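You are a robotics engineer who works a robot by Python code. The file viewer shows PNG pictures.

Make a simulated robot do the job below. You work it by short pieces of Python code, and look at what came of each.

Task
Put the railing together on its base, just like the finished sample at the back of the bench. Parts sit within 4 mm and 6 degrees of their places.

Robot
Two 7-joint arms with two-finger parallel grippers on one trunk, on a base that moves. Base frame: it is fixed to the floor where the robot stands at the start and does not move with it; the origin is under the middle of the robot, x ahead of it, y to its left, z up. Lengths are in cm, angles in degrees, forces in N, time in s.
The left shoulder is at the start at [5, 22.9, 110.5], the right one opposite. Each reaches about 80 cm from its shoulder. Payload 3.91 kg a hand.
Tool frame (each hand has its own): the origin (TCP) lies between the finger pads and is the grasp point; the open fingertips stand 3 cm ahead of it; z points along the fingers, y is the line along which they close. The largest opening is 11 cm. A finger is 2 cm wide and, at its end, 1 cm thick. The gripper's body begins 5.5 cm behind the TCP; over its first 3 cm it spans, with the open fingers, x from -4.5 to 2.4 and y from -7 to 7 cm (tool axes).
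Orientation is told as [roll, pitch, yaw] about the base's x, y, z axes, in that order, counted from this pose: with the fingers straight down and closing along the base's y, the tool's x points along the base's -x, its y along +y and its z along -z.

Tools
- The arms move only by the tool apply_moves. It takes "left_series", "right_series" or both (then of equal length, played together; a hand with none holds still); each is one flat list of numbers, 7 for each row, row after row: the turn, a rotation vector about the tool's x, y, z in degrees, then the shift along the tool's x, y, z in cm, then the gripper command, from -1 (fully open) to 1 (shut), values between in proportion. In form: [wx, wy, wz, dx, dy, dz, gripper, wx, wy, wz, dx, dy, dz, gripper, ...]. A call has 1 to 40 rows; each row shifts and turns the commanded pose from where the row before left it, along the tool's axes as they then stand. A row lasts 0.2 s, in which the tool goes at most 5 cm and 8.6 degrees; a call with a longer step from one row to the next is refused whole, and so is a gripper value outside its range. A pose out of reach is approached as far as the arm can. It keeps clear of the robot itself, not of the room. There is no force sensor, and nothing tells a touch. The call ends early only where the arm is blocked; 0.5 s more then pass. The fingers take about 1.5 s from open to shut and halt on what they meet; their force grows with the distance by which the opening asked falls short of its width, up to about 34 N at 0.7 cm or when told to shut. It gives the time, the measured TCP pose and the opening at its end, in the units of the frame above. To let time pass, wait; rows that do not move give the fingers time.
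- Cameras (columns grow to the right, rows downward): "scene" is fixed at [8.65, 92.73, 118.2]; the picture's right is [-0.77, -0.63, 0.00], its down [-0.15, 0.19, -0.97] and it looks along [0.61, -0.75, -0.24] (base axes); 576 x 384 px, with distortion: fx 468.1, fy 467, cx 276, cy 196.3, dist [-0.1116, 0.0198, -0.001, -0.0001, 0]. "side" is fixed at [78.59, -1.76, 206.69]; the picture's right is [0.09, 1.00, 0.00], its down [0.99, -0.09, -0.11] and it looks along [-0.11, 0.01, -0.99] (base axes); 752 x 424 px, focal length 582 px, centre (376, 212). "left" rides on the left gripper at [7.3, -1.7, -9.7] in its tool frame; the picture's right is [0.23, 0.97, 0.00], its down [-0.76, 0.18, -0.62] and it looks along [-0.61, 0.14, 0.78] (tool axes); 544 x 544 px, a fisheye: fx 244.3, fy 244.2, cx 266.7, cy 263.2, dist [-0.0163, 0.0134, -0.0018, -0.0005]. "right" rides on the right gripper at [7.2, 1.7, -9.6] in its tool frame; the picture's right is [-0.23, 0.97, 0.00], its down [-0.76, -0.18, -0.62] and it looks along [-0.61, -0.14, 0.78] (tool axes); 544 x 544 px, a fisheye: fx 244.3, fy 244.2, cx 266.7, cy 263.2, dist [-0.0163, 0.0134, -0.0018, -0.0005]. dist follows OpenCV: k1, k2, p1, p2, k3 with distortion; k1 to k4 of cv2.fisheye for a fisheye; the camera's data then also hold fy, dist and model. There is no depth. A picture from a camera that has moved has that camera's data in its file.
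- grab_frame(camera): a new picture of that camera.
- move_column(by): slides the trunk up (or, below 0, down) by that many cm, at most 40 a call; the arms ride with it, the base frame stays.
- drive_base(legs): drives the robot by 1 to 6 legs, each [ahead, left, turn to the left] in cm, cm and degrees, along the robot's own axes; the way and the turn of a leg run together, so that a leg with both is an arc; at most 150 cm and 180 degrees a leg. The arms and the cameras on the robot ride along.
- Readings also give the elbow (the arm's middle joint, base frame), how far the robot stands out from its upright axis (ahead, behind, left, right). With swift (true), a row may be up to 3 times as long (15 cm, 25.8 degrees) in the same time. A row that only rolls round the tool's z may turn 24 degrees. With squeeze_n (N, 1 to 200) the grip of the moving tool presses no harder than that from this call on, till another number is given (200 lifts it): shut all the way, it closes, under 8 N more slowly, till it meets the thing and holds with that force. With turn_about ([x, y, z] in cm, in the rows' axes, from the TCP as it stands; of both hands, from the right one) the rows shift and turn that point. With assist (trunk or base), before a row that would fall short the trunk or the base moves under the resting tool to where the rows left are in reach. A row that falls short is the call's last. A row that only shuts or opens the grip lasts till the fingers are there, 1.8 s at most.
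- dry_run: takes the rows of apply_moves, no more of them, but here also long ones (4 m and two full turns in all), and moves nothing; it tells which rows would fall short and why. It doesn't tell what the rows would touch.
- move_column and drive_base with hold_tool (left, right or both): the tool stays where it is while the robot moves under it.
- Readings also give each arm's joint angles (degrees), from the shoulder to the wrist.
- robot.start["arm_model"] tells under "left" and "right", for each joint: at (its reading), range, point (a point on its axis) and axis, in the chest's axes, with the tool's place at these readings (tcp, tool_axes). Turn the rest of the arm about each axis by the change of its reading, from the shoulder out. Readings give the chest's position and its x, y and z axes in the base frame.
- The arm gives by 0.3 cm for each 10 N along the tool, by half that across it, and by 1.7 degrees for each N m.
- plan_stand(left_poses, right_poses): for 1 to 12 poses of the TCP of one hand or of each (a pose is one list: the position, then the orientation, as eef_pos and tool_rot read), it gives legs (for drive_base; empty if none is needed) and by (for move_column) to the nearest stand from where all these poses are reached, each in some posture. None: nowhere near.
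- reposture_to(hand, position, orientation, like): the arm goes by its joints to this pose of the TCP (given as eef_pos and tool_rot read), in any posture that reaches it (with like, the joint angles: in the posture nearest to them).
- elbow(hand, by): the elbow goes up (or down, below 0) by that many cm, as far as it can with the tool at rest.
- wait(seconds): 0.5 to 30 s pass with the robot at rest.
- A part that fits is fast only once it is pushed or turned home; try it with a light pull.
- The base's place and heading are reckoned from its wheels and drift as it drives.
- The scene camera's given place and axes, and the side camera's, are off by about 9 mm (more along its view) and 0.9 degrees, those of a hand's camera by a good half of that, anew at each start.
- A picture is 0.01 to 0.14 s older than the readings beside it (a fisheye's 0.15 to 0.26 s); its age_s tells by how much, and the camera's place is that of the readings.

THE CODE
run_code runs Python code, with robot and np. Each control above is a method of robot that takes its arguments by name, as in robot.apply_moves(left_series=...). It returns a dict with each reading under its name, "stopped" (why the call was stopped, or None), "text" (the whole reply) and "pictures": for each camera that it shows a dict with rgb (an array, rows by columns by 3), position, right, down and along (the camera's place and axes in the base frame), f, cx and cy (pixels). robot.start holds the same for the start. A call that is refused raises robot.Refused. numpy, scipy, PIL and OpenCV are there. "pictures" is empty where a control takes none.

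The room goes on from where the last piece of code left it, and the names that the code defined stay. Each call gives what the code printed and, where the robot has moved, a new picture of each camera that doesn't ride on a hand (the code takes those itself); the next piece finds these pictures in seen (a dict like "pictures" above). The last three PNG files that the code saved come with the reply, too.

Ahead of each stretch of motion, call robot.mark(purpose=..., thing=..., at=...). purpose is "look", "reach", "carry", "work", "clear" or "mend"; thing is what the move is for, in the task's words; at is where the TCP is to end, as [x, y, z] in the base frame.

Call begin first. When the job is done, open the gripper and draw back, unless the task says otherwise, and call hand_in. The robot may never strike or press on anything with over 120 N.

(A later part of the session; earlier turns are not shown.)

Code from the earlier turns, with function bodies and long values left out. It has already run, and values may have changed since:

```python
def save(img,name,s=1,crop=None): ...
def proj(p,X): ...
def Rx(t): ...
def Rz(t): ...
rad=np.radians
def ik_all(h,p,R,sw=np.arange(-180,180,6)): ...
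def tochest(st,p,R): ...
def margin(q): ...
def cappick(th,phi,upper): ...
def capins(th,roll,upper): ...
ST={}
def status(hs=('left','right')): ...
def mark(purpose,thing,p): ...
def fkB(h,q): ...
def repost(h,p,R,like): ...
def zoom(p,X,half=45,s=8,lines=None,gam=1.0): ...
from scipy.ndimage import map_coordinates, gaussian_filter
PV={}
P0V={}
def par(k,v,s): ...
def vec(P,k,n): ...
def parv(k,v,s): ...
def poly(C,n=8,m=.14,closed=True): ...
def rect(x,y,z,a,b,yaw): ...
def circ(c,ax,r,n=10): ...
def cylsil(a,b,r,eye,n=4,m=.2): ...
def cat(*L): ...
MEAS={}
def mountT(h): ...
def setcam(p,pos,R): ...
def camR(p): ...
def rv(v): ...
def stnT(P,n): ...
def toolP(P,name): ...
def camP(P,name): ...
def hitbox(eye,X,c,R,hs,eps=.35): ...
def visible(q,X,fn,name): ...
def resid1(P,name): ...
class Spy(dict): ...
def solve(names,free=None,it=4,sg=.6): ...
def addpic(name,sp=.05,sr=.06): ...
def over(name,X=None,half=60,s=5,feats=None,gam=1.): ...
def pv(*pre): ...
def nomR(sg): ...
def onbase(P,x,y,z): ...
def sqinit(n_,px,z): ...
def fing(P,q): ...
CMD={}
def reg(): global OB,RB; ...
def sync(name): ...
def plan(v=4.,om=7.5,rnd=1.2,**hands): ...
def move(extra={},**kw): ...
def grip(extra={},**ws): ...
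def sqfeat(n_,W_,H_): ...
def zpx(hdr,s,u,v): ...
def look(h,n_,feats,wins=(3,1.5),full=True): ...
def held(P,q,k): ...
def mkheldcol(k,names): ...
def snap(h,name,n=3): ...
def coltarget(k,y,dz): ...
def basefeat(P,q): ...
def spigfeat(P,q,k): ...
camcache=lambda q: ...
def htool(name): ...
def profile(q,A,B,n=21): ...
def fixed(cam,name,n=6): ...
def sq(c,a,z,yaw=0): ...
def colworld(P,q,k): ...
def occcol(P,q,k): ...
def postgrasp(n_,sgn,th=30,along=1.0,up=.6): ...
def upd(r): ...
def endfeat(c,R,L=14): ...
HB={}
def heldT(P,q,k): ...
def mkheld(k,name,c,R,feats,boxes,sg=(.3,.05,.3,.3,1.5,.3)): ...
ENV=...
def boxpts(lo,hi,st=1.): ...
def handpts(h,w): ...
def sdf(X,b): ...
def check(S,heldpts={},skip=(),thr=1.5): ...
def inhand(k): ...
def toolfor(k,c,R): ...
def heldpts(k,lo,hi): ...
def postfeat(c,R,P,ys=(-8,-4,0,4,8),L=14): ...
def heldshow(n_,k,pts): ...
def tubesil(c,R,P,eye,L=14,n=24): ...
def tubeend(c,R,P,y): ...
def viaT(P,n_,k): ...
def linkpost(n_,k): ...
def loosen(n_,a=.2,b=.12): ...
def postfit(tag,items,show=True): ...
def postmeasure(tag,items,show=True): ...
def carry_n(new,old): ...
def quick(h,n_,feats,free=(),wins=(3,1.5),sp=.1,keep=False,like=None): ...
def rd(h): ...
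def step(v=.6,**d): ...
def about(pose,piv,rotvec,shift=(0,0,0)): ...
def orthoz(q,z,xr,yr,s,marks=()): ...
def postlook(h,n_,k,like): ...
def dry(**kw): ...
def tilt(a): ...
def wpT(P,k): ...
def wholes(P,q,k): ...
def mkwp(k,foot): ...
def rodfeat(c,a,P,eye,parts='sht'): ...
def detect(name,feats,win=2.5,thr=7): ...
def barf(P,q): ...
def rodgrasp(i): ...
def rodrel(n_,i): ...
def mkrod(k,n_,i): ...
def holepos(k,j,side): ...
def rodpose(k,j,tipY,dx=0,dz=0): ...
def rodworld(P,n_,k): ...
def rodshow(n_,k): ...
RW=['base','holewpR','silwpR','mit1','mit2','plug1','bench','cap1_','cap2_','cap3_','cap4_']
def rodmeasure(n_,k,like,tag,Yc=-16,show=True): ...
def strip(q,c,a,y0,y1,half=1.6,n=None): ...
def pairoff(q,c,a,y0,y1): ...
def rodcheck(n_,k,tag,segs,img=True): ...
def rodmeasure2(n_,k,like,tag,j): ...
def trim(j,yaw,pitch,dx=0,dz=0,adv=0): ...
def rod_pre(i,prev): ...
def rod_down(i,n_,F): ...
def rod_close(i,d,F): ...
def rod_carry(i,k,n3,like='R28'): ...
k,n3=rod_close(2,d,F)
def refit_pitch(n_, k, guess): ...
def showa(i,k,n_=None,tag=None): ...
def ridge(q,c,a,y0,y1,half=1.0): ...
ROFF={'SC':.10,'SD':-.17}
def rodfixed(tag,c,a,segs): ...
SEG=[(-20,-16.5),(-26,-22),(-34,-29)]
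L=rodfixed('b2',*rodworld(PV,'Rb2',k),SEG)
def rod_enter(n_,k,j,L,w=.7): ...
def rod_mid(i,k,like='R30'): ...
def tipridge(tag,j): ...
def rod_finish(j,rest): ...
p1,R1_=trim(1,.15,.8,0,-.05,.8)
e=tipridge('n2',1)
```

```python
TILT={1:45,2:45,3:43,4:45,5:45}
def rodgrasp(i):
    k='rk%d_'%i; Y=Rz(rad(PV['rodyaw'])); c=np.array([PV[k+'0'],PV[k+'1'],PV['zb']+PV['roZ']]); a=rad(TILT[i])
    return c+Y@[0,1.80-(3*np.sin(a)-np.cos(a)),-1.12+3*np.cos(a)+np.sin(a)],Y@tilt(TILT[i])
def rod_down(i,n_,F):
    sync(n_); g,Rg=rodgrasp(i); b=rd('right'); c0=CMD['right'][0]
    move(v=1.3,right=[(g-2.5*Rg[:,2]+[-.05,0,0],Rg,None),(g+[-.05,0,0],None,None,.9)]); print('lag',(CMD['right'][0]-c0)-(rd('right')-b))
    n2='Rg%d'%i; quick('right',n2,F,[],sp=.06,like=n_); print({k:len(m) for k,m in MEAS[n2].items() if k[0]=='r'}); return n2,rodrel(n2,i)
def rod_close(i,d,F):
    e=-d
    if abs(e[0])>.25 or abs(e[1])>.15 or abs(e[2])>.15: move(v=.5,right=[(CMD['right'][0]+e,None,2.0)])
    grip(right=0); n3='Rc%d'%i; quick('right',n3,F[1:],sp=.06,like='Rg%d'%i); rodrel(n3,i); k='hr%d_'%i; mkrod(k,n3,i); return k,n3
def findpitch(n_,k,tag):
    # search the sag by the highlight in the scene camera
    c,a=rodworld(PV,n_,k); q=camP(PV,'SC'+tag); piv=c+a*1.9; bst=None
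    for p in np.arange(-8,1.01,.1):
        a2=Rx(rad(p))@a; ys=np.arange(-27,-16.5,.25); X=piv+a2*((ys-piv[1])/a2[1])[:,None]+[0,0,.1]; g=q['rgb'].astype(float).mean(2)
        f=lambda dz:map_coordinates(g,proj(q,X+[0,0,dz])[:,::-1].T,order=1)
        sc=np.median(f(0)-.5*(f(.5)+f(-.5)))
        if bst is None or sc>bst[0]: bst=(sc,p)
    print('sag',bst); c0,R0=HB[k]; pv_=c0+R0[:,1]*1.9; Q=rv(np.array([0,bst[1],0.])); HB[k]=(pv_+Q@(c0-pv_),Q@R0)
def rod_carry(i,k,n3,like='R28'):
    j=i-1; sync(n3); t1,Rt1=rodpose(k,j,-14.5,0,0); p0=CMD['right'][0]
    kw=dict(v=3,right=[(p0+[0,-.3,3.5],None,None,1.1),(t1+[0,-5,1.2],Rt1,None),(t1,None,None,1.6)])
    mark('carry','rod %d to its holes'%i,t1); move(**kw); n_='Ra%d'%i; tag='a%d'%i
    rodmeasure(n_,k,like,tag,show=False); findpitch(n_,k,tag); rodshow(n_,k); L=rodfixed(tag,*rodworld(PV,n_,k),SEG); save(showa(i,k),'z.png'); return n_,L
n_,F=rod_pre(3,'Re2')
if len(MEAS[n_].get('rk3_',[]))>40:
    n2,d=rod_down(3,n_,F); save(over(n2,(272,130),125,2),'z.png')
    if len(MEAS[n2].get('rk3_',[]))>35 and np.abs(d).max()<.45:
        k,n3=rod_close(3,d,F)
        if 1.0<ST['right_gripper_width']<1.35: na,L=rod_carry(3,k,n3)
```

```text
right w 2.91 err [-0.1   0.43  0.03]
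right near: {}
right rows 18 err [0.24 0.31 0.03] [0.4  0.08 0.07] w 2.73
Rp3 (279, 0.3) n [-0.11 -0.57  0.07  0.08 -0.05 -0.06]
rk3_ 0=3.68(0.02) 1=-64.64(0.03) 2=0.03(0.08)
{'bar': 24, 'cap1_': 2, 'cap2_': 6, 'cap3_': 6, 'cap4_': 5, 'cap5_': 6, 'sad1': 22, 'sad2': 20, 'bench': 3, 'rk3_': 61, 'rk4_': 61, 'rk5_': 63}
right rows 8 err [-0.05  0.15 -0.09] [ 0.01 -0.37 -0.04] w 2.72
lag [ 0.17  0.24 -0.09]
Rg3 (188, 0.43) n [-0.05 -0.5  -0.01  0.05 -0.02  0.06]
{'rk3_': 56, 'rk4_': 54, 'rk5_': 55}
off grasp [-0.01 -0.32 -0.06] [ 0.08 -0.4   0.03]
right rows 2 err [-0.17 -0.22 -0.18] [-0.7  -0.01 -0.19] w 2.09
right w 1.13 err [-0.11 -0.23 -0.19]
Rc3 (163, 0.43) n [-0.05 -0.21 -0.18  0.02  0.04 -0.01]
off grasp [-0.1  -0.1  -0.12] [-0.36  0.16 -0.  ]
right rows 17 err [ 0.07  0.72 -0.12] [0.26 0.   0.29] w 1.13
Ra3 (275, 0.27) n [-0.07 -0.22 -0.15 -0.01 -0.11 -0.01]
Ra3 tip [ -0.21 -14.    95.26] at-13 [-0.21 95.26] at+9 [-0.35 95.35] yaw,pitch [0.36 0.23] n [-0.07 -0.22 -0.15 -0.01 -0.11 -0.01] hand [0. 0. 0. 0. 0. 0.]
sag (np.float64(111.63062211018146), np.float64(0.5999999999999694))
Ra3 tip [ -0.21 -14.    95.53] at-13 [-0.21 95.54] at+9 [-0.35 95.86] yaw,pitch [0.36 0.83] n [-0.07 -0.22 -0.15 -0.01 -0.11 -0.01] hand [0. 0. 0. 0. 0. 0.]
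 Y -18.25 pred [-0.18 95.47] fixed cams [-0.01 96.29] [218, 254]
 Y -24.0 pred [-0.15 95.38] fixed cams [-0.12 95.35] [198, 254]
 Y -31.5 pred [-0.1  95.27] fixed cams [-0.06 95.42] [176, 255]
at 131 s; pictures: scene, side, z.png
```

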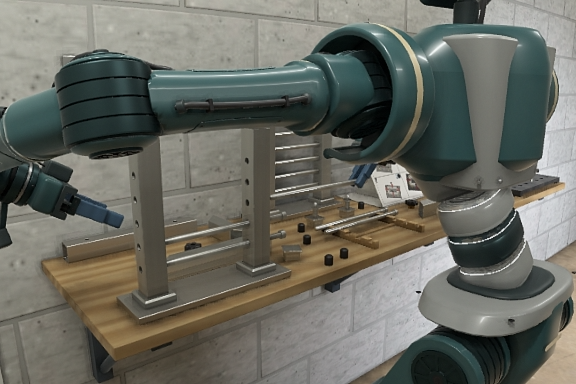

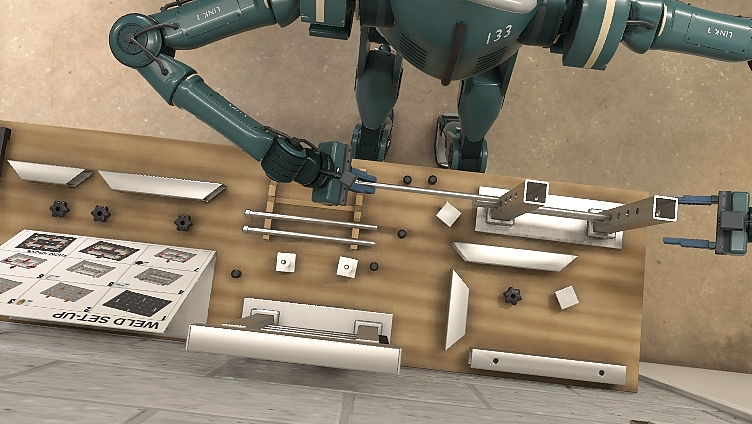

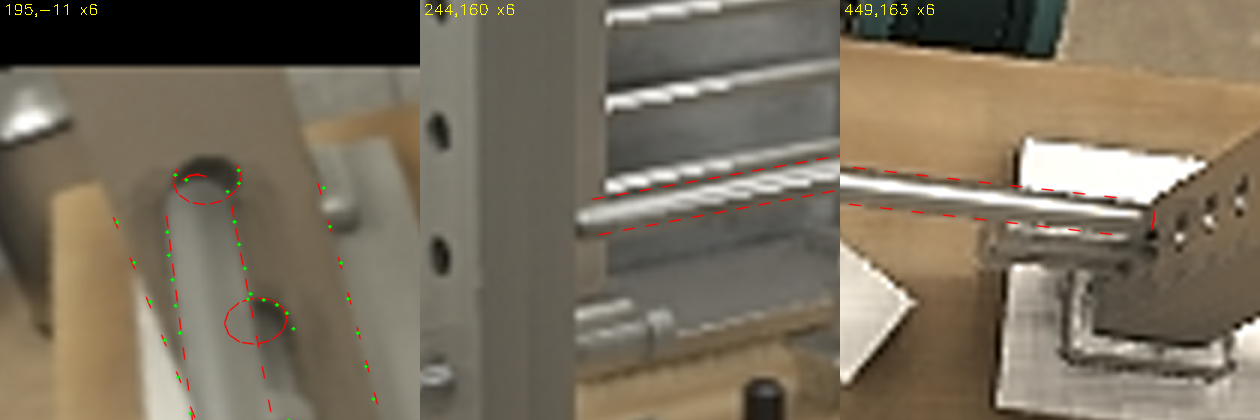

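```python
def rodfixed(tag,c,a,segs):
    out=[]
    for y0,y1 in segs:
        A=[];b=[];m=[]
        for cam in ('SC','SD'):
            o,s_,mx=ridge(camP(PV,cam+tag),c,a,y0,y1,.56); A.append(s_[[0,2]]); b.append(o-ROFF[cam]); m.append(int(mx))
        ym=(y0+y1)/2; p=(c+a*(ym-c[1])/a[1])[[0,2]]; d=np.linalg.solve(np.array(A),b); out.append((ym,*(p+d))); print(' Y',ym,'pred',p,'fixed cams',p+d,m)
    return np.array(out)
PV[k+'4']=P0V[k+'4']=-.35; rodshow(na,k); L=rodfixed('a3',*rodworld(PV,na,k),[(-18,-16)]+SEG[1:])
if np.abs(L[0,1:]-[-.17,95.35]).max()<.15:
    if rod_enter(na,k,2,L,.5): rod_mid(3,k)
```

```text
Ra3 tip [ -0.21 -14.    95.36] at-13 [-0.21 95.37] at+9 [-0.35 95.55] yaw,pitch [0.36 0.48] n [-0.07 -0.22 -0.15 -0.01 -0.11 -0.01] hand [ 0.    0.    0.    0.   -0.35  0.  ]
 Y -17.0 pred [-0.19 95.33] fixed cams [-0.15 95.47] [202, 254]
 Y -24.0 pred [-0.15 95.27] fixed cams [-0.12 95.36] [195, 254]
 Y -31.5 pred [-0.1  95.21] fixed cams [-0.06 95.42] [177, 254]
right rows 7 err [-0.1   0.31 -0.26] [ 0.01 -0.   -0.11] w 1.13
lag [ 0.2  -0.09  0.12]
right rows 17 err [ 0.03  0.3  -0.11] [-0.09  0.   -0.11] w 1.13
lag [ 0.06 -0.08 -0.03]
Rm3 (216, 0.33) n [-0.13 -0.36  0.06 -0.09 -0.08  0.12]
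Rm3 tip [ 0.04  7.72 95.07] at-13 [ 0.   95.13] at+9 [ 0.05 95.06] yaw,pitch [-0.12 -0.18] n [-0.13 -0.36  0.06 -0.09 -0.08  0.12] hand [ 0.    0.    0.    0.   -0.35  0.  ]
scene ridge [0.16 0.18 0.19]
at 136 s; pictures: scene, side, z.png
```

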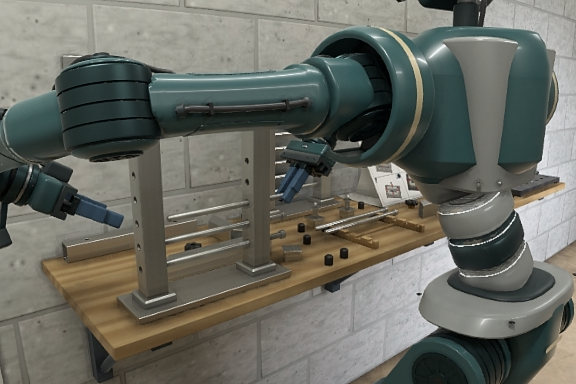

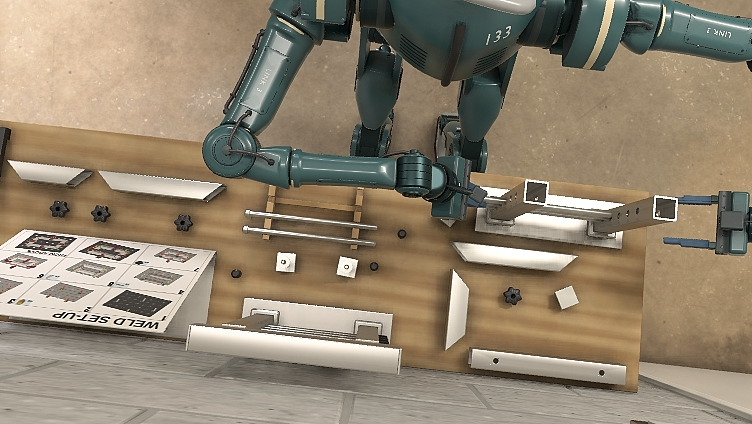

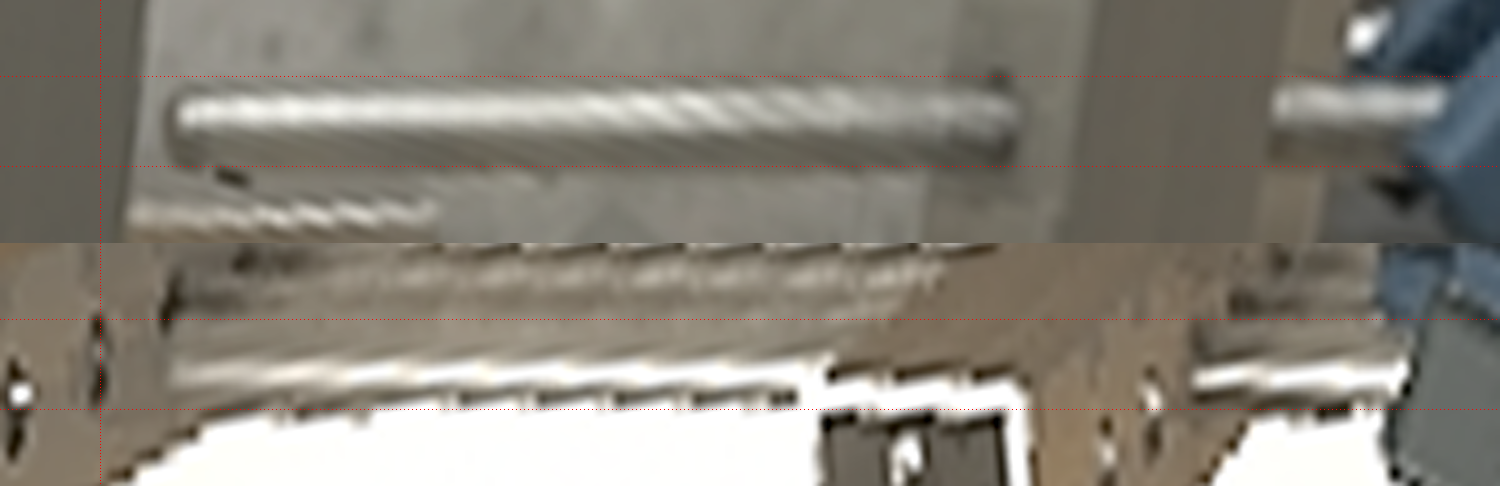

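```python
def rod_finish(j,rest,tr=(0,0,0,0)):
    b=rd('right'); c0=CMD['right'][0]; p1,R1_=trim(j,*tr,.7)
    move(v=.5,right=[(p1,R1_,None),(p1+[0,1.3,0],None,None)]); lag=(CMD['right'][0]-c0)-(rd('right')-b); print('lag',lag)
    if lag[1]>.35: return False
    move(v=.6,right=[(p1+[0,rest-.7,0],None,None)]); lag=(CMD['right'][0]-c0)-(rd('right')-b); print('lag',lag); return lag[1]<.35
def rod_close(i,d,F):
    e=-d; e[1]=min(e[1],0)
    if abs(e[0])>.25 or abs(e[1])>.15 or abs(e[2])>.18: move(v=.5,right=[(CMD['right'][0]+e,None,2.0)])
    grip(right=0); n3='Rc%d'%i; quick('right',n3,F[1:],sp=.06,like='Rg%d'%i); rodrel(n3,i); k='hr%d_'%i; mkrod(k,n3,i); return k,n3
def rod_carry(i,k,n3,like='R28'):
    j=i-1; t1,Rt1=rodpose(k,j,-14.5,0,0); p0=CMD['right'][0]
    kw=dict(v=3,right=[(p0+[0,-.3,3.5],None,None,1.1),(t1+[0,-5,1.2],Rt1,None),(t1,None,None,1.6)])
    mark('carry','rod %d to its holes'%i,t1); move(**kw); n_='Ra%d'%i; tag='a%d'%i
    rodmeasure(n_,k,like,tag,show=False); L=rodfixed(tag,*rodworld(PV,n_,k),[(-18,-16)]+SEG[1:]); save(showa(i,k),'z.png'); return n_,L
def next_rod(i):
    global k,na,L,F,d
    n_,F=rod_pre(i,'Re%d'%(i-1))
    if len(MEAS[n_].get('rk%d_'%i,[]))>40:
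        n2,d=rod_down(i,n_,F); save(over(n2,(272,130),125,2),'z.png')
        if len(MEAS[n2].get('rk%d_'%i,[]))>35 and np.abs(d).max()<.45:
            k,n3=rod_close(i,d,F)
            if 1.0<ST['right_gripper_width']<1.35: na,L=rod_carry(i,k,n3)
    else: save(over(n_,(272,130),125,3),'z.png')
if rod_finish(2,2.8,(.1,.15,0,0)):
    quick('right','Re3',RW,[],(4,2.5,1.5),.2,like='Rm3'); next_rod(4)
```

```text
right rows 7 err [ 0.11  0.42 -0.18] [-0.04 -0.07 -0.37] w 1.13
lag [-0.08 -0.11  0.07]
right rows 3 err [ 0.    0.36 -0.12] [-0.14 -0.07 -0.27] w 1.13
lag [ 0.03 -0.06  0.01]
Re3 (171, 0.34) n [-0.06 -0.44  0.06 -0.03 -0.12  0.03]
right w 2.91 err [ 0.02  0.3  -0.07]
right near: {}
right rows 19 err [-0.01  0.29 -0.32] [ 0.2   0.14 -0.05] w 2.57
Rp4 (221, 0.29) n [-0.13 -0.31 -0.01  0.06 -0.06 -0.03]
rk4_ 0=7.23(0.02) 1=-64.59(0.03) 2=0.03(0.08)
{'bar': 24, 'cap1_': 5, 'cap2_': 6, 'cap3_': 6, 'cap4_': 4, 'cap5_': 6, 'sad1': 21, 'sad2': 22, 'bench': 6, 'rk4_': 60, 'rk5_': 61}
right rows 8 err [-0.06  0.23  0.18] [ 0.2   0.07 -0.12] w 2.57
lag [ 0.08  0.11 -0.26]
Rg4 (201, 0.37) n [-0.04 -0.36  0.    0.01 -0.    0.1 ]
{'rk4_': 58, 'rk5_': 55}
off grasp [-0.05 -0.04  0.1 ] [ 0.17  0.04 -0.19]
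right w 1.13 err [-0.09  0.14  0.15]
Rc4 (145, 0.39) n [-0.14 -0.19 -0.06 -0.03  0.04 -0.04]
off grasp [-0.08  0.04  0.12] [-0.2   0.13 -0.1 ]
right rows 18 err [ 0.03  0.53 -0.07] [-0.1   0.   -0.01] w 1.13
Ra4 (290, 0.29) n [ 0.01 -0.57 -0.14 -0.05 -0.13  0.03]
Ra4 tip [ -0.07 -14.54  98.97] at-13 [-0.07 98.97] at+9 [-0.1  98.94] yaw,pitch [ 0.07 -0.08] n [ 0.01 -0.57 -0.14 -0.05 -0.13  0.03] hand [0. 0. 0. 0. 0. 0.]
 Y -17.0 pred [-0.07 98.98] fixed cams [-0.01 99.24] [207, 254]
 Y -24.0 pred [-0.06 98.99] fixed cams [-0.02 99.13] [199, 254]
 Y -31.5 pred [-0.05 99.  ] fixed cams [ 0.01 99.24] [190, 254]
at 151 s; pictures: scene, side, z.png
```

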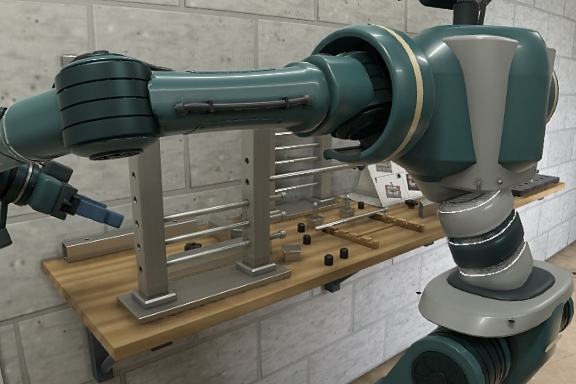

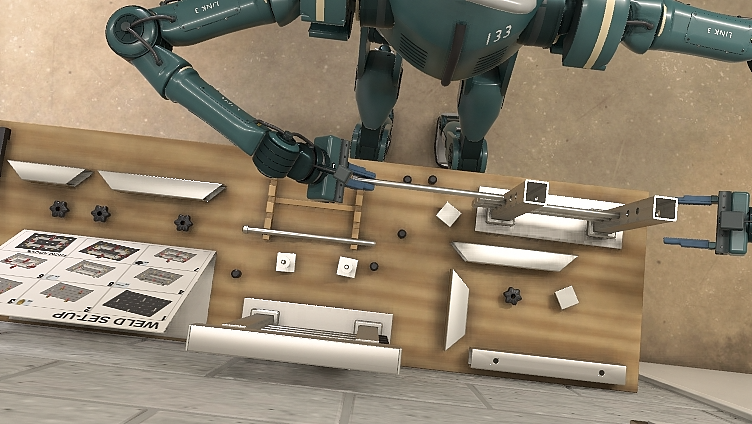

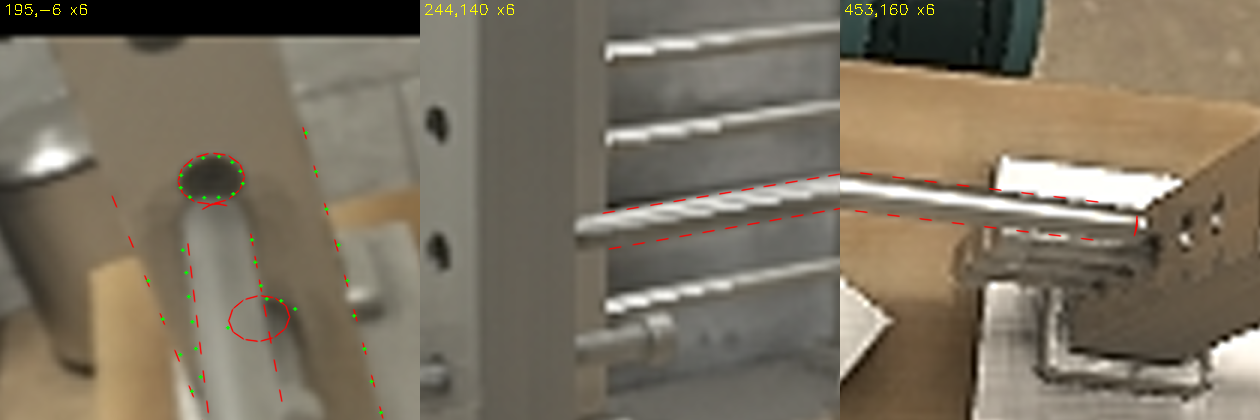

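```python
if rod_enter(na,k,3,L,.5): rod_mid(4,k)
```

```text
right rows 9 err [ 0.1  0.4 -0.2] [-0.1   0.   -0.01] w 1.13
lag [-0.06  0.16  0.18]
right rows 17 err [ 0.11  0.58 -0.1 ] [ 0.2  -0.   -0.01] w 1.13
lag [-0.07 -0.02  0.08]
Rm4 (207, 0.3) n [-0.01 -0.31  0.08 -0.03 -0.14  0.09]
Rm4 tip [ 0.02  7.83 99.17] at-13 [ 0.05 99.11] at+9 [ 0.02 99.18] yaw,pitch [0.08 0.17] n [-0.01 -0.31  0.08 -0.03 -0.14  0.09] hand [0. 0. 0. 0. 0. 0.]
scene ridge [0.3  0.28 0.32]
at 156 s; pictures: scene, side, z.png
```

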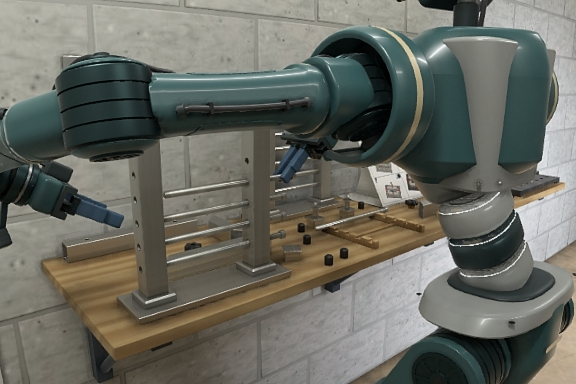

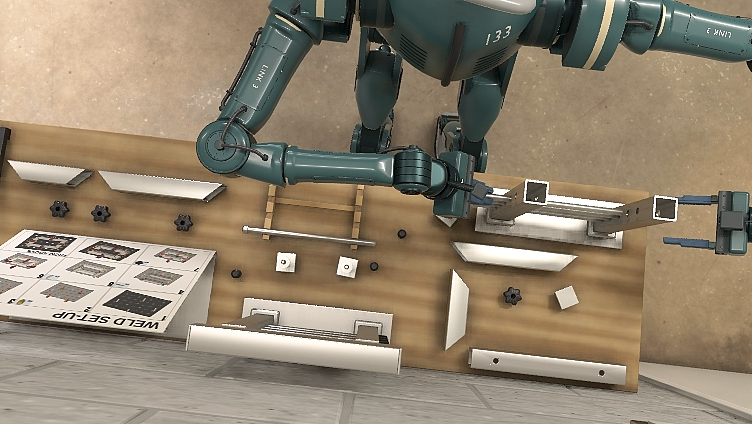

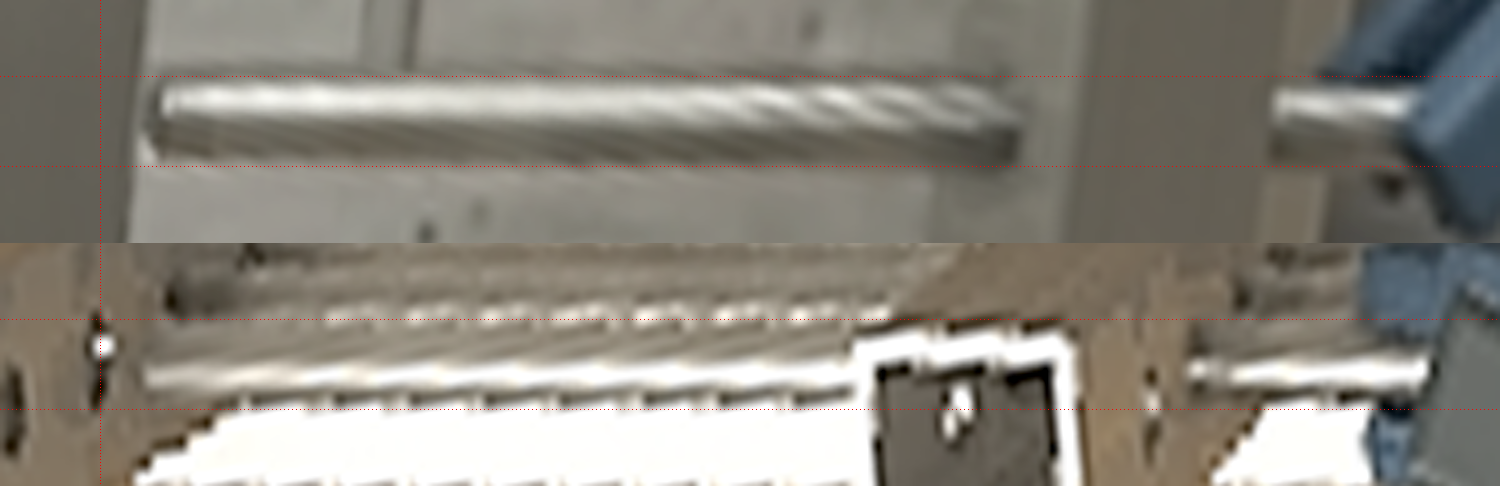

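```python
ENV.pop('sheet')
for x0,z1 in ((15.8,82),(18,85),(20.2,88),(22.4,91),(24.6,94),(27,106)): ENV['sheet%d'%z1]=((x0,-114,79),(35,-70.5,z1))
if rod_finish(3,2.45,(0,0,0,0)):
    quick('right','Re4',RW,[],(4,2.5,1.5),.2,like='Rm4'); next_rod(5)
```

```text
right rows 7 err [ 0.16  0.51 -0.14] [ 0.1  -0.   -0.11] w 1.13
lag [-0.04  0.07  0.04]
right rows 2 err [ 0.05  0.61 -0.2 ] [ 0.1  -0.   -0.01] w 1.13
lag [ 0.07 -0.03  0.1 ]
Re4 (163, 0.3) n [-0.03 -0.6  -0.04 -0.14 -0.05  0.07]
right w 2.93 err [0.06 0.6  0.1 ]
right near: {}
right rows 19 err [-0.26  0.52 -0.06] [-0.1   0.35  0.16] w 2.64
Rp5 (158, 0.26) n [-0.03 -0.24  0.06  0.11 -0.07 -0.04]
rk5_ 0=10.72(0.03) 1=-64.57(0.04) 2=-0.05(0.08)
{'bar': 24, 'cap1_': 5, 'cap2_': 6, 'cap3_': 6, 'cap4_': 3, 'cap5_': 6, 'sad1': 21, 'sad2': 21, 'bench': 7, 'rk5_': 59}
right rows 8 err [-0.13  0.25 -0.19] [-0.1   0.35  0.16] w 2.64
lag [0.02 0.07 0.1 ]
Rg5 (143, 0.34) n [ 0.1  -0.24 -0.02  0.06 -0.1  -0.1 ]
{'rk5_': 59}
off grasp [-0.1  -0.03 -0.18] [-0.09  0.39 -0.13]
right w 1.11 err [-0.05  0.2   0.04]
Rc5 (83, 0.27) n [-0.08 -0.26 -0.13  0.06 -0.06 -0.04]
off grasp [-0.03 -0.05 -0.15] [ 0.13 -0.13 -0.12]
right rows 19 err [ 0.04  0.3  -0.11] [-0.03 -0.07  0.02] w 1.11
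Ra5 (301, 0.33) n [-0.08 -0.41 -0.09 -0.01 -0.17 -0.01]
Ra5 tip [ -0.   -14.75 102.97] at-13 [ -0.   102.97] at+9 [ -0.05 102.91] yaw,pitch [ 0.12 -0.16] n [-0.08 -0.41 -0.09 -0.01 -0.17 -0.01] hand [0. 0. 0. 0. 0. 0.]
 Y -17.0 pred [  0.   102.98] fixed cams [  0.1  103.32] [188, 254]
 Y -24.0 pred [  0.02 103.  ] fixed cams [  0.12 103.32] [205, 255]
 Y -31.5 pred [  0.04 103.02] fixed cams [ -0.  102.7] [51, 254]
at 170 s; pictures: scene, side, z.png
```

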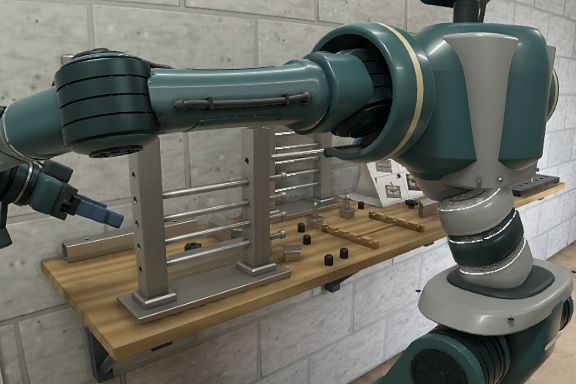

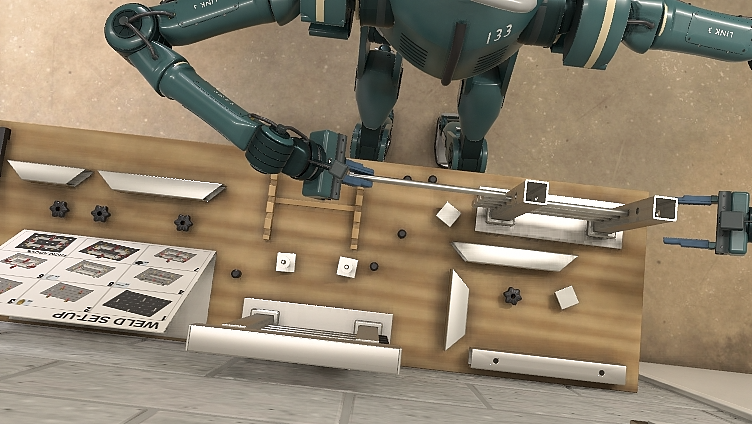

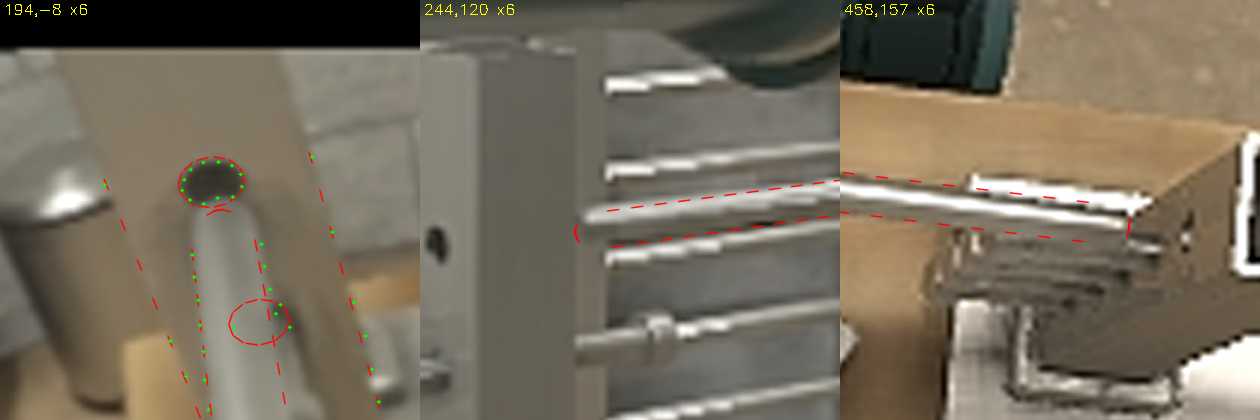

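```python
if rod_enter(na,k,4,L,.52): rod_mid(5,k)
```

```text
right rows 9 err [-0.09  0.38 -0.16] [ 0.07  0.14 -0.27] w 1.11
lag [0.03 0.16 0.03]
right rows 17 err [ 0.08  0.7  -0.14] [ 0.07  0.14 -0.47] w 1.11
lag [-0.14 -0.16  0.01]
Rm5 (199, 0.25) n [-0.06 -0.43 -0.16 -0.05 -0.12  0.06]
Rm5 tip [  0.12   7.85 103.15] at-13 [ -0.  103.1] at+9 [  0.12 103.15] yaw,pitch [-0.33  0.14] n [-0.06 -0.43 -0.16 -0.05 -0.12  0.06] hand [0. 0. 0. 0. 0. 0.]
scene ridge [0.47 0.41 0.35]
at 176 s; pictures: scene, side, z.png
```

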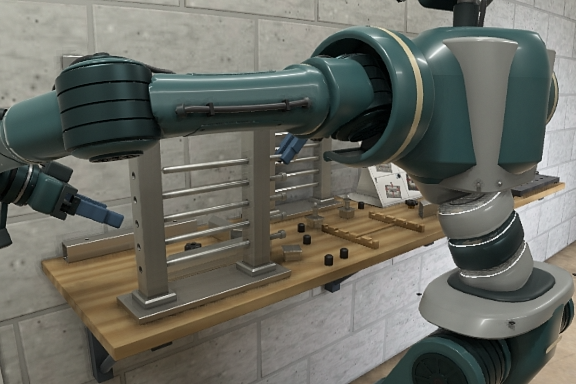

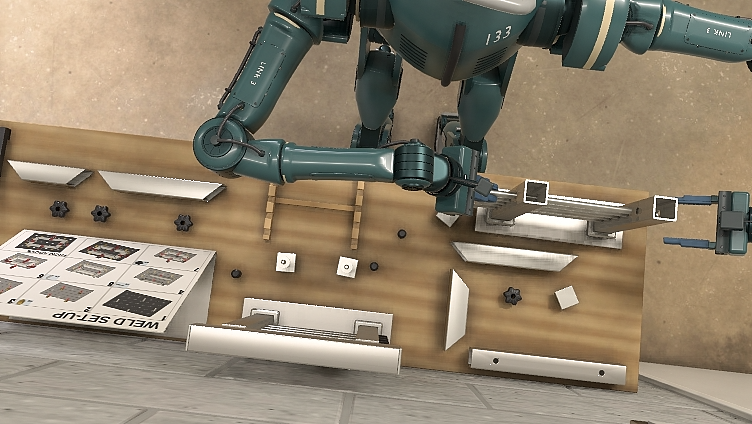

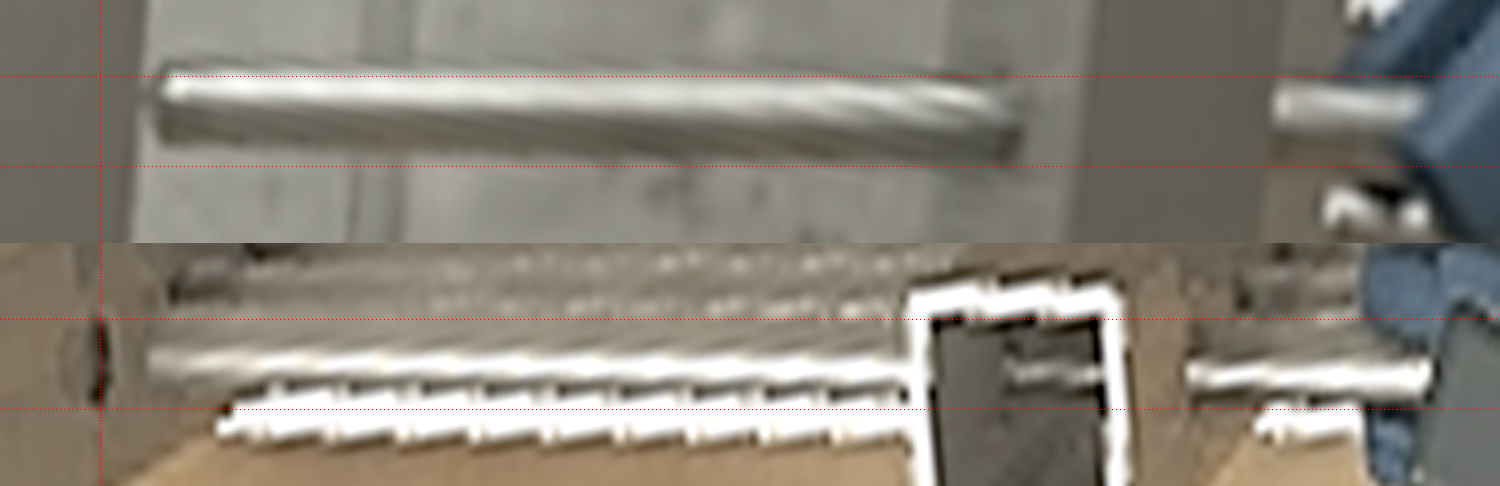

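```python
p1,R1_=trim(4,.55,-.5,0,.03,.35); move(v=.5,om=.6,right=[(p1,R1_,None)])
rodmeasure2('Rn5',k,'Rm5','n5',4); e=tipridge('n5b',4)
```

```text
right rows 3 err [ 0.1   0.6  -0.17] [ 0.07  0.14 -0.42] w 1.11
Rn5 (193, 0.25) n [-0.03 -0.39 -0.08  0.01 -0.12 -0.01]
Rn5 tip [ -0.08   8.08 102.98] at-13 [ -0.01 103.14] at+9 [ -0.08 102.97] yaw,pitch [ 0.19 -0.45] n [-0.03 -0.39 -0.08  0.01 -0.12 -0.01] hand [0. 0. 0. 0. 0. 0.]
ridge [0.29 0.29 0.31] tip against the first post -0.03
at 177 s; pictures: scene, side, z.png
```

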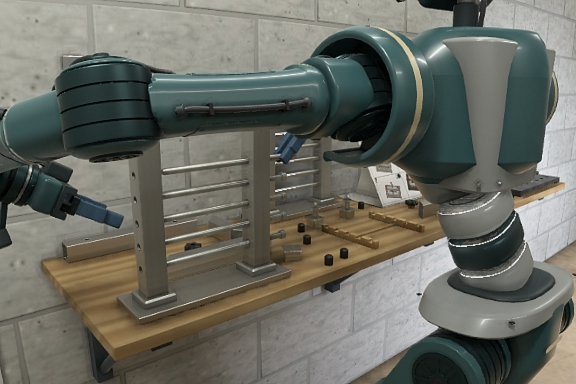

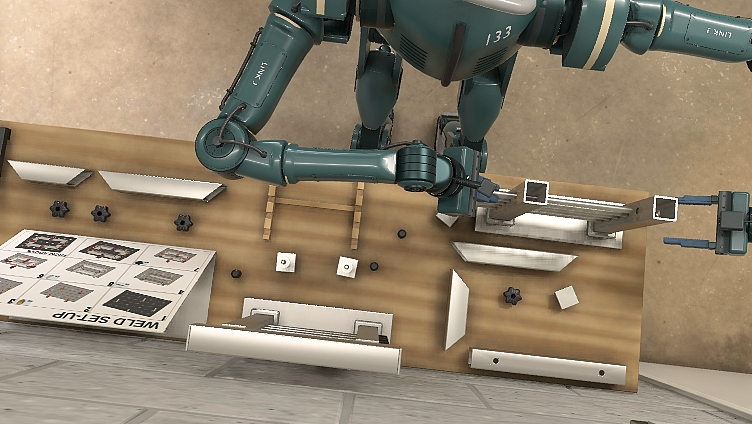

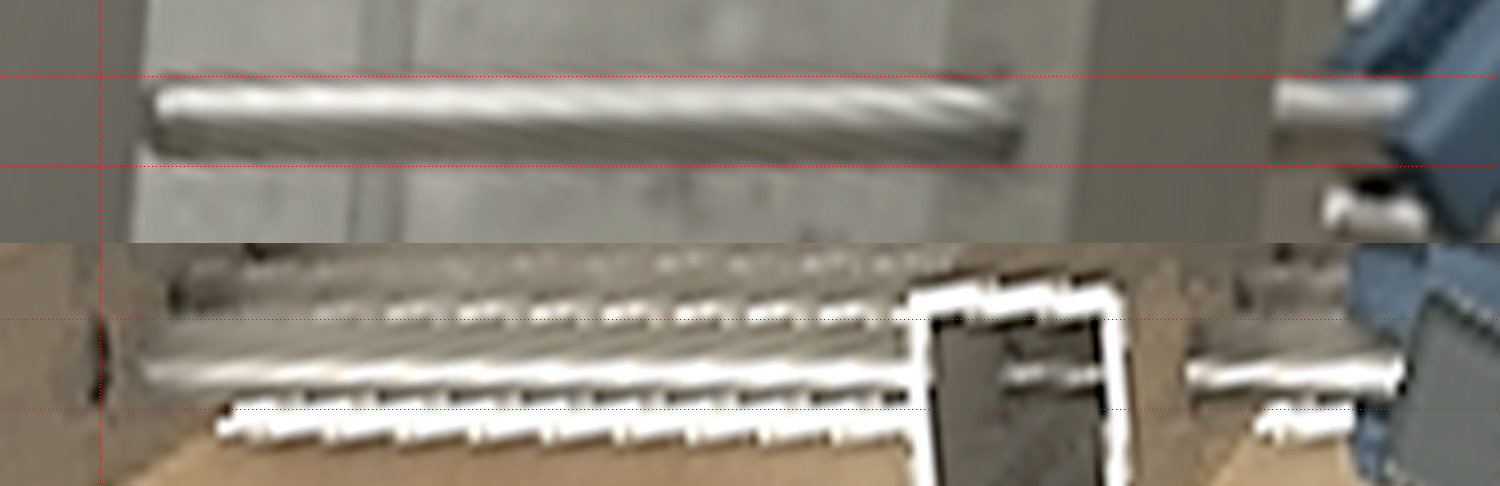

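```python
import inspect, time
status()
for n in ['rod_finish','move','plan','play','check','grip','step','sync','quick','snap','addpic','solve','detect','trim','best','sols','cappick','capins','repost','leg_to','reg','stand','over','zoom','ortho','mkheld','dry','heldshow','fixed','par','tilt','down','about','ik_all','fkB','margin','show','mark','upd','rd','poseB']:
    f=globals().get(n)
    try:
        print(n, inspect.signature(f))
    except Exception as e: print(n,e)
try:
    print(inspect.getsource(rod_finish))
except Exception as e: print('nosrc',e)
```

```text
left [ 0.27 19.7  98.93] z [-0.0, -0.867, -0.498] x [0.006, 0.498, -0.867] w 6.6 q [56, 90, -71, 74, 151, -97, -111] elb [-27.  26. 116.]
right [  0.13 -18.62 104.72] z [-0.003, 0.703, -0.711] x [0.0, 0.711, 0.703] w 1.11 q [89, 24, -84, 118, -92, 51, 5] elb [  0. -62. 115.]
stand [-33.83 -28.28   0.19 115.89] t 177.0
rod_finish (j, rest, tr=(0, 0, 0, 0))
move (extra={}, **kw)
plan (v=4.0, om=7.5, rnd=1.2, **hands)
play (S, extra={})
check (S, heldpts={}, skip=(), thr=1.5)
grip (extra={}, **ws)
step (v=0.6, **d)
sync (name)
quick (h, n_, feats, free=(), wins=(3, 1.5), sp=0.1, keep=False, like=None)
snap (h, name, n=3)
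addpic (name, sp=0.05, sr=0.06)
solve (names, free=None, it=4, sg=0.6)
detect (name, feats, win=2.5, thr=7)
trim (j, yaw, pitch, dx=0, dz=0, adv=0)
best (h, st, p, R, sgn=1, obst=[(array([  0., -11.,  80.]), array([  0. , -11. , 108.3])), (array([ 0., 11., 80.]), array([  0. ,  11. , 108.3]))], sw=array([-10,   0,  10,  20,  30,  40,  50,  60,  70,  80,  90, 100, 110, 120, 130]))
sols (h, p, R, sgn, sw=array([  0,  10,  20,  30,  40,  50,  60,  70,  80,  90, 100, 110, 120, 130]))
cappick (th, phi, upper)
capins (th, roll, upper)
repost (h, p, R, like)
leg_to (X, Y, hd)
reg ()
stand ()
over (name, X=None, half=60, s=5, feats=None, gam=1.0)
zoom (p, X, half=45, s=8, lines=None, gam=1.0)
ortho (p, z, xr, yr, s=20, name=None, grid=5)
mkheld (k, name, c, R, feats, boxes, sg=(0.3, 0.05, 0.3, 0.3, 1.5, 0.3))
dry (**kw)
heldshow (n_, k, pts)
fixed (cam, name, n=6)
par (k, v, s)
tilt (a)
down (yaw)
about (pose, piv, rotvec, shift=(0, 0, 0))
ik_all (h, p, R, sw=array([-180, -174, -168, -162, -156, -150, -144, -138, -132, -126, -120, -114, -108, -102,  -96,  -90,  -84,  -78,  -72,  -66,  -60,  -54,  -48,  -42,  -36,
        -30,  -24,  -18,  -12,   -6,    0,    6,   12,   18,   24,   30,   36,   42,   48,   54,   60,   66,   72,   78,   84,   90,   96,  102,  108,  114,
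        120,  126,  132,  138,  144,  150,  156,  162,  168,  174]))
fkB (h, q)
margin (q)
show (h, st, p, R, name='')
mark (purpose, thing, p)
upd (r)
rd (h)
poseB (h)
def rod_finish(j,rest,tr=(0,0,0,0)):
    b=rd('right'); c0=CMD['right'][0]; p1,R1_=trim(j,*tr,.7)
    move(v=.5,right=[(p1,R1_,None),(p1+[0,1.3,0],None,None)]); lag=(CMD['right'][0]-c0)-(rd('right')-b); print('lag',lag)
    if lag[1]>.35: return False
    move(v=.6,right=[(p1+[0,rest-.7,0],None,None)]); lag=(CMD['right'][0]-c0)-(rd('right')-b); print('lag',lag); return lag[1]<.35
at 177 s; pictures: none, as the robot has not moved
```

```python
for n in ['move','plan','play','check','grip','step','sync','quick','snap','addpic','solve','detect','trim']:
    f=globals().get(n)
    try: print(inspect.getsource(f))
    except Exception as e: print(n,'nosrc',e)
print({k:np.round(np.array(v,dtype=object),1) if False else v for k,v in ENV.items()})
```

```text
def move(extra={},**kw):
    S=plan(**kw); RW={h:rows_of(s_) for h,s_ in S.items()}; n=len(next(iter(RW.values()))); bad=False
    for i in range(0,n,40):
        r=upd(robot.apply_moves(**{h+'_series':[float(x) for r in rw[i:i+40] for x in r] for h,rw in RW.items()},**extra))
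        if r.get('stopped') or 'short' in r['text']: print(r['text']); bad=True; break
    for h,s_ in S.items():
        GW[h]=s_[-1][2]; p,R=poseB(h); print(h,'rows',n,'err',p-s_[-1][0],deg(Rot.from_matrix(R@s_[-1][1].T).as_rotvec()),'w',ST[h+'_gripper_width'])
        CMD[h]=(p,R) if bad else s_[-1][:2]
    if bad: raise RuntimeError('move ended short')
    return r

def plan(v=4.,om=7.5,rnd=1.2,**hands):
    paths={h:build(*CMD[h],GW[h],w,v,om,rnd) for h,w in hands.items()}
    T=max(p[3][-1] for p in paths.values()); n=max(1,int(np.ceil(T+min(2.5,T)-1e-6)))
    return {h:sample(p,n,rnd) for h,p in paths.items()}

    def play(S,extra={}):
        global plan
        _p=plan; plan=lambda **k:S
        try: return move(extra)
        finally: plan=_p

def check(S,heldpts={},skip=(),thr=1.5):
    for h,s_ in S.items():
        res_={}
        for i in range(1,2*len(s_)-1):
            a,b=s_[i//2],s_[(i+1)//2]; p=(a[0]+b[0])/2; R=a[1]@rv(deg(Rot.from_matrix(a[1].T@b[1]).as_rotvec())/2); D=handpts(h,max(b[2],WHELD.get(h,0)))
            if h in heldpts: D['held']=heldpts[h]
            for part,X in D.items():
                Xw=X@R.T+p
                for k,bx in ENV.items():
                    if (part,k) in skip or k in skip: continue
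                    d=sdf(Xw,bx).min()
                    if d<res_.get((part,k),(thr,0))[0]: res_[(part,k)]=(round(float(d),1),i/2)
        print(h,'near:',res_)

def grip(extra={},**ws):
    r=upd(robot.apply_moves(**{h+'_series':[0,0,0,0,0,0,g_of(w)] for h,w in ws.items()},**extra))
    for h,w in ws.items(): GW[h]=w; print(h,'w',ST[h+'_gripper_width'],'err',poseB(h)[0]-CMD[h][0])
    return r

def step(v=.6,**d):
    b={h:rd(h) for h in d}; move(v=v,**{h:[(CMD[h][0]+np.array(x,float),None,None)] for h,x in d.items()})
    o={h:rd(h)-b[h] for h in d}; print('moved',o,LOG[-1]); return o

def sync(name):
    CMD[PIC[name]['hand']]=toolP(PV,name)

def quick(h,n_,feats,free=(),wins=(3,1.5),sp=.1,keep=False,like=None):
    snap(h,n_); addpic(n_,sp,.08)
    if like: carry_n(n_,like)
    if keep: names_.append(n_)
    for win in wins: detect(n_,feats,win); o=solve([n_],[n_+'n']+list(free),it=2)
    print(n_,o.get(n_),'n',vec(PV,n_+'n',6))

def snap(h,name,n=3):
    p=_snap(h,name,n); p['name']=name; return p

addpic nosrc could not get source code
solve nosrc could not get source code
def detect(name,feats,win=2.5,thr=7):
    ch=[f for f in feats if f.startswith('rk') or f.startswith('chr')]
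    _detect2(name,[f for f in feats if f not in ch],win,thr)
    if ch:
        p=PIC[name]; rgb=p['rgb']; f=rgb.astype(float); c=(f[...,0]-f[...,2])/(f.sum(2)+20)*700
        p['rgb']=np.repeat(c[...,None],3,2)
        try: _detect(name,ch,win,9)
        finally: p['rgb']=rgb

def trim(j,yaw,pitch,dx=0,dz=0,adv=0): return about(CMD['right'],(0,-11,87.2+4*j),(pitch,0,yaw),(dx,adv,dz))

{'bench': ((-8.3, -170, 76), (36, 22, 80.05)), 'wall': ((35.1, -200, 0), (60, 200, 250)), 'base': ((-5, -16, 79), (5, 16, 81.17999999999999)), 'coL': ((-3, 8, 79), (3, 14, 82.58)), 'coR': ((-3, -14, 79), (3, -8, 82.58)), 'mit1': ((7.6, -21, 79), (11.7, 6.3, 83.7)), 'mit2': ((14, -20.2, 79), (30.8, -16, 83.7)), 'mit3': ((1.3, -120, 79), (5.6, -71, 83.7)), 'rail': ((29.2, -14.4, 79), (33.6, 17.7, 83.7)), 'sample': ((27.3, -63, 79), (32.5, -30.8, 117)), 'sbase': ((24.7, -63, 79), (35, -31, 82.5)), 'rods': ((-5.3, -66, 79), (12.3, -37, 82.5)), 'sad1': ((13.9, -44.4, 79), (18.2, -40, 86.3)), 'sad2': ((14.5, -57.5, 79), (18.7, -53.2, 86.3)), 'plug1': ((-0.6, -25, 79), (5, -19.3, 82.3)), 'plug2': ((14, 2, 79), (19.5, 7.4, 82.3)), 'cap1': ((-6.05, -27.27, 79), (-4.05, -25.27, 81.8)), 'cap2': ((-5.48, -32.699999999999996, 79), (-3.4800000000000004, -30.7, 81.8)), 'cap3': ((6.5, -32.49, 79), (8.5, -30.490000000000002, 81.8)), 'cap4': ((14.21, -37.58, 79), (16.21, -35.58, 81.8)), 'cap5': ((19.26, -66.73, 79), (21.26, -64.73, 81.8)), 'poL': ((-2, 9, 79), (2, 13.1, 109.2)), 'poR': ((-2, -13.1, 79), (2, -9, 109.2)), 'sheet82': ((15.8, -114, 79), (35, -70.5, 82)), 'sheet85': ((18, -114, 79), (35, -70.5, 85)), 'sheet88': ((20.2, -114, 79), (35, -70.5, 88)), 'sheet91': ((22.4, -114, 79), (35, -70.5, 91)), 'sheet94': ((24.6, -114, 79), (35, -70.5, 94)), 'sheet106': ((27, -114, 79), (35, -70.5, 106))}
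at 177 s; pictures: none, as the robot has not moved
```

```python
RAILBOX=((-2,-18,79),(2,15.2,109.3))
SW=np.arange(-20,181,10)
def armscore(h,st,p,R,boxes=(RAILBOX,ENV['sample'],ENV['bench'],ENV['wall']),rad_=6.):
    """best margin for j6>0 and j6<0"""
    o=ik_all(h,*tochest(st,p,R),SW); out={1:(-99,None),-1:(-99,None)}
    if not len(o): return out
    Rr=Rz(rad(st[2])); C=np.array([st[0],st[1],st[3]]); W=np.array(p)-19*R[:,2]; S=Rr@[5,22.9*(1 if h=='left' else -1),0]+C
    E=o[:,8:]@Rr.T+C; t=np.linspace(0,1,7)[None,:,None]
    X=np.concatenate([S+(E[:,None]-S)*t,E[:,None]+(W-E[:,None])*t],1); n=X.shape[1]; X=X.reshape(-1,3)
    cl=np.min([sdf(X,b) for b in boxes],0).reshape(-1,n).min(1)-rad_
    # trunk: keep arm off a cylinder r=13 round the chest axis below the shoulders+8
    Xc=((X-C)@Rr).reshape(-1,n,3)[:,4:]; dtr=np.where(Xc[...,2]<12,np.hypot(Xc[...,0]/1.,Xc[...,1]/1.3)-12-rad_,20).min(1)
    m=np.minimum.reduce([margin(o[:,1:8]),o[:,4]-15,cl*5,dtr*5,np.abs(o[:,6])-5])
    for sg in (1,-1):
        k=np.where(o[:,6]*sg>0)[0]
        if len(k): i=k[np.argmax(m[k])]; out[sg]=(m[i],o[i])
    return out
CAPXY={1:(-5.03,-26.34),2:(-4.33,-31.78),3:(7.52,-31.57),4:(15.22,-36.70),5:(20.38,-65.88)}
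def captool(c,a,R,th,upper,back=.7):
    """TCP so that the foremost fingertip corner lies on the cap axis, 'back' behind its opening c; a=axis towards the opening"""
    corner=np.array([(-1 if upper else 1)*1.,0,3.]); 
    if abs(th)<1: corner=np.array([0,0,3.])
    return np.array(c,float)-back*np.array(a,float)-R@corner
R=cappick(45,0,True); print(R.round(2), R@np.array([-1,0,3.]))
R=capins(45,0,True); print(R.round(2), R@np.array([-1,0,3.]))
R=capins(45,90,True); print(R.round(2))
t0=time.time(); print(armscore('left',(-34,-28,0,116),captool((0,13,103.2),(0,-1,0),capins(45,0,True),45,True),capins(45,0,True)),time.time()-t0)
```

```text
[[ 0.71  0.    0.71]
 [ 0.   -1.    0.  ]
 [ 0.71  0.   -0.71]] [ 1.41  0.   -2.83]
[[ 0.    1.    0.  ]
 [ 0.71  0.   -0.71]
 [-0.71  0.   -0.71]] [ 0.   -2.83 -1.41]
[[ 0.71  0.    0.71]
 [ 0.71  0.   -0.71]
 [-0.    1.   -0.  ]]
{1: (np.float64(32.681903932084225), array([120.  ,   4.01, 112.6 , -24.84,  91.19, -21.62,  82.32,  70.25,   6.03,  51.84,  11.23])), -1: (np.float64(20.99700247945654), array([ 90.  ,  70.31,  95.45, -68.58,  91.19, 136.88, -94.  , -91.49,   4.22,  53.94,   1.05]))} 0.010876178741455078
at 177 s; pictures: none, as the robot has not moved
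```

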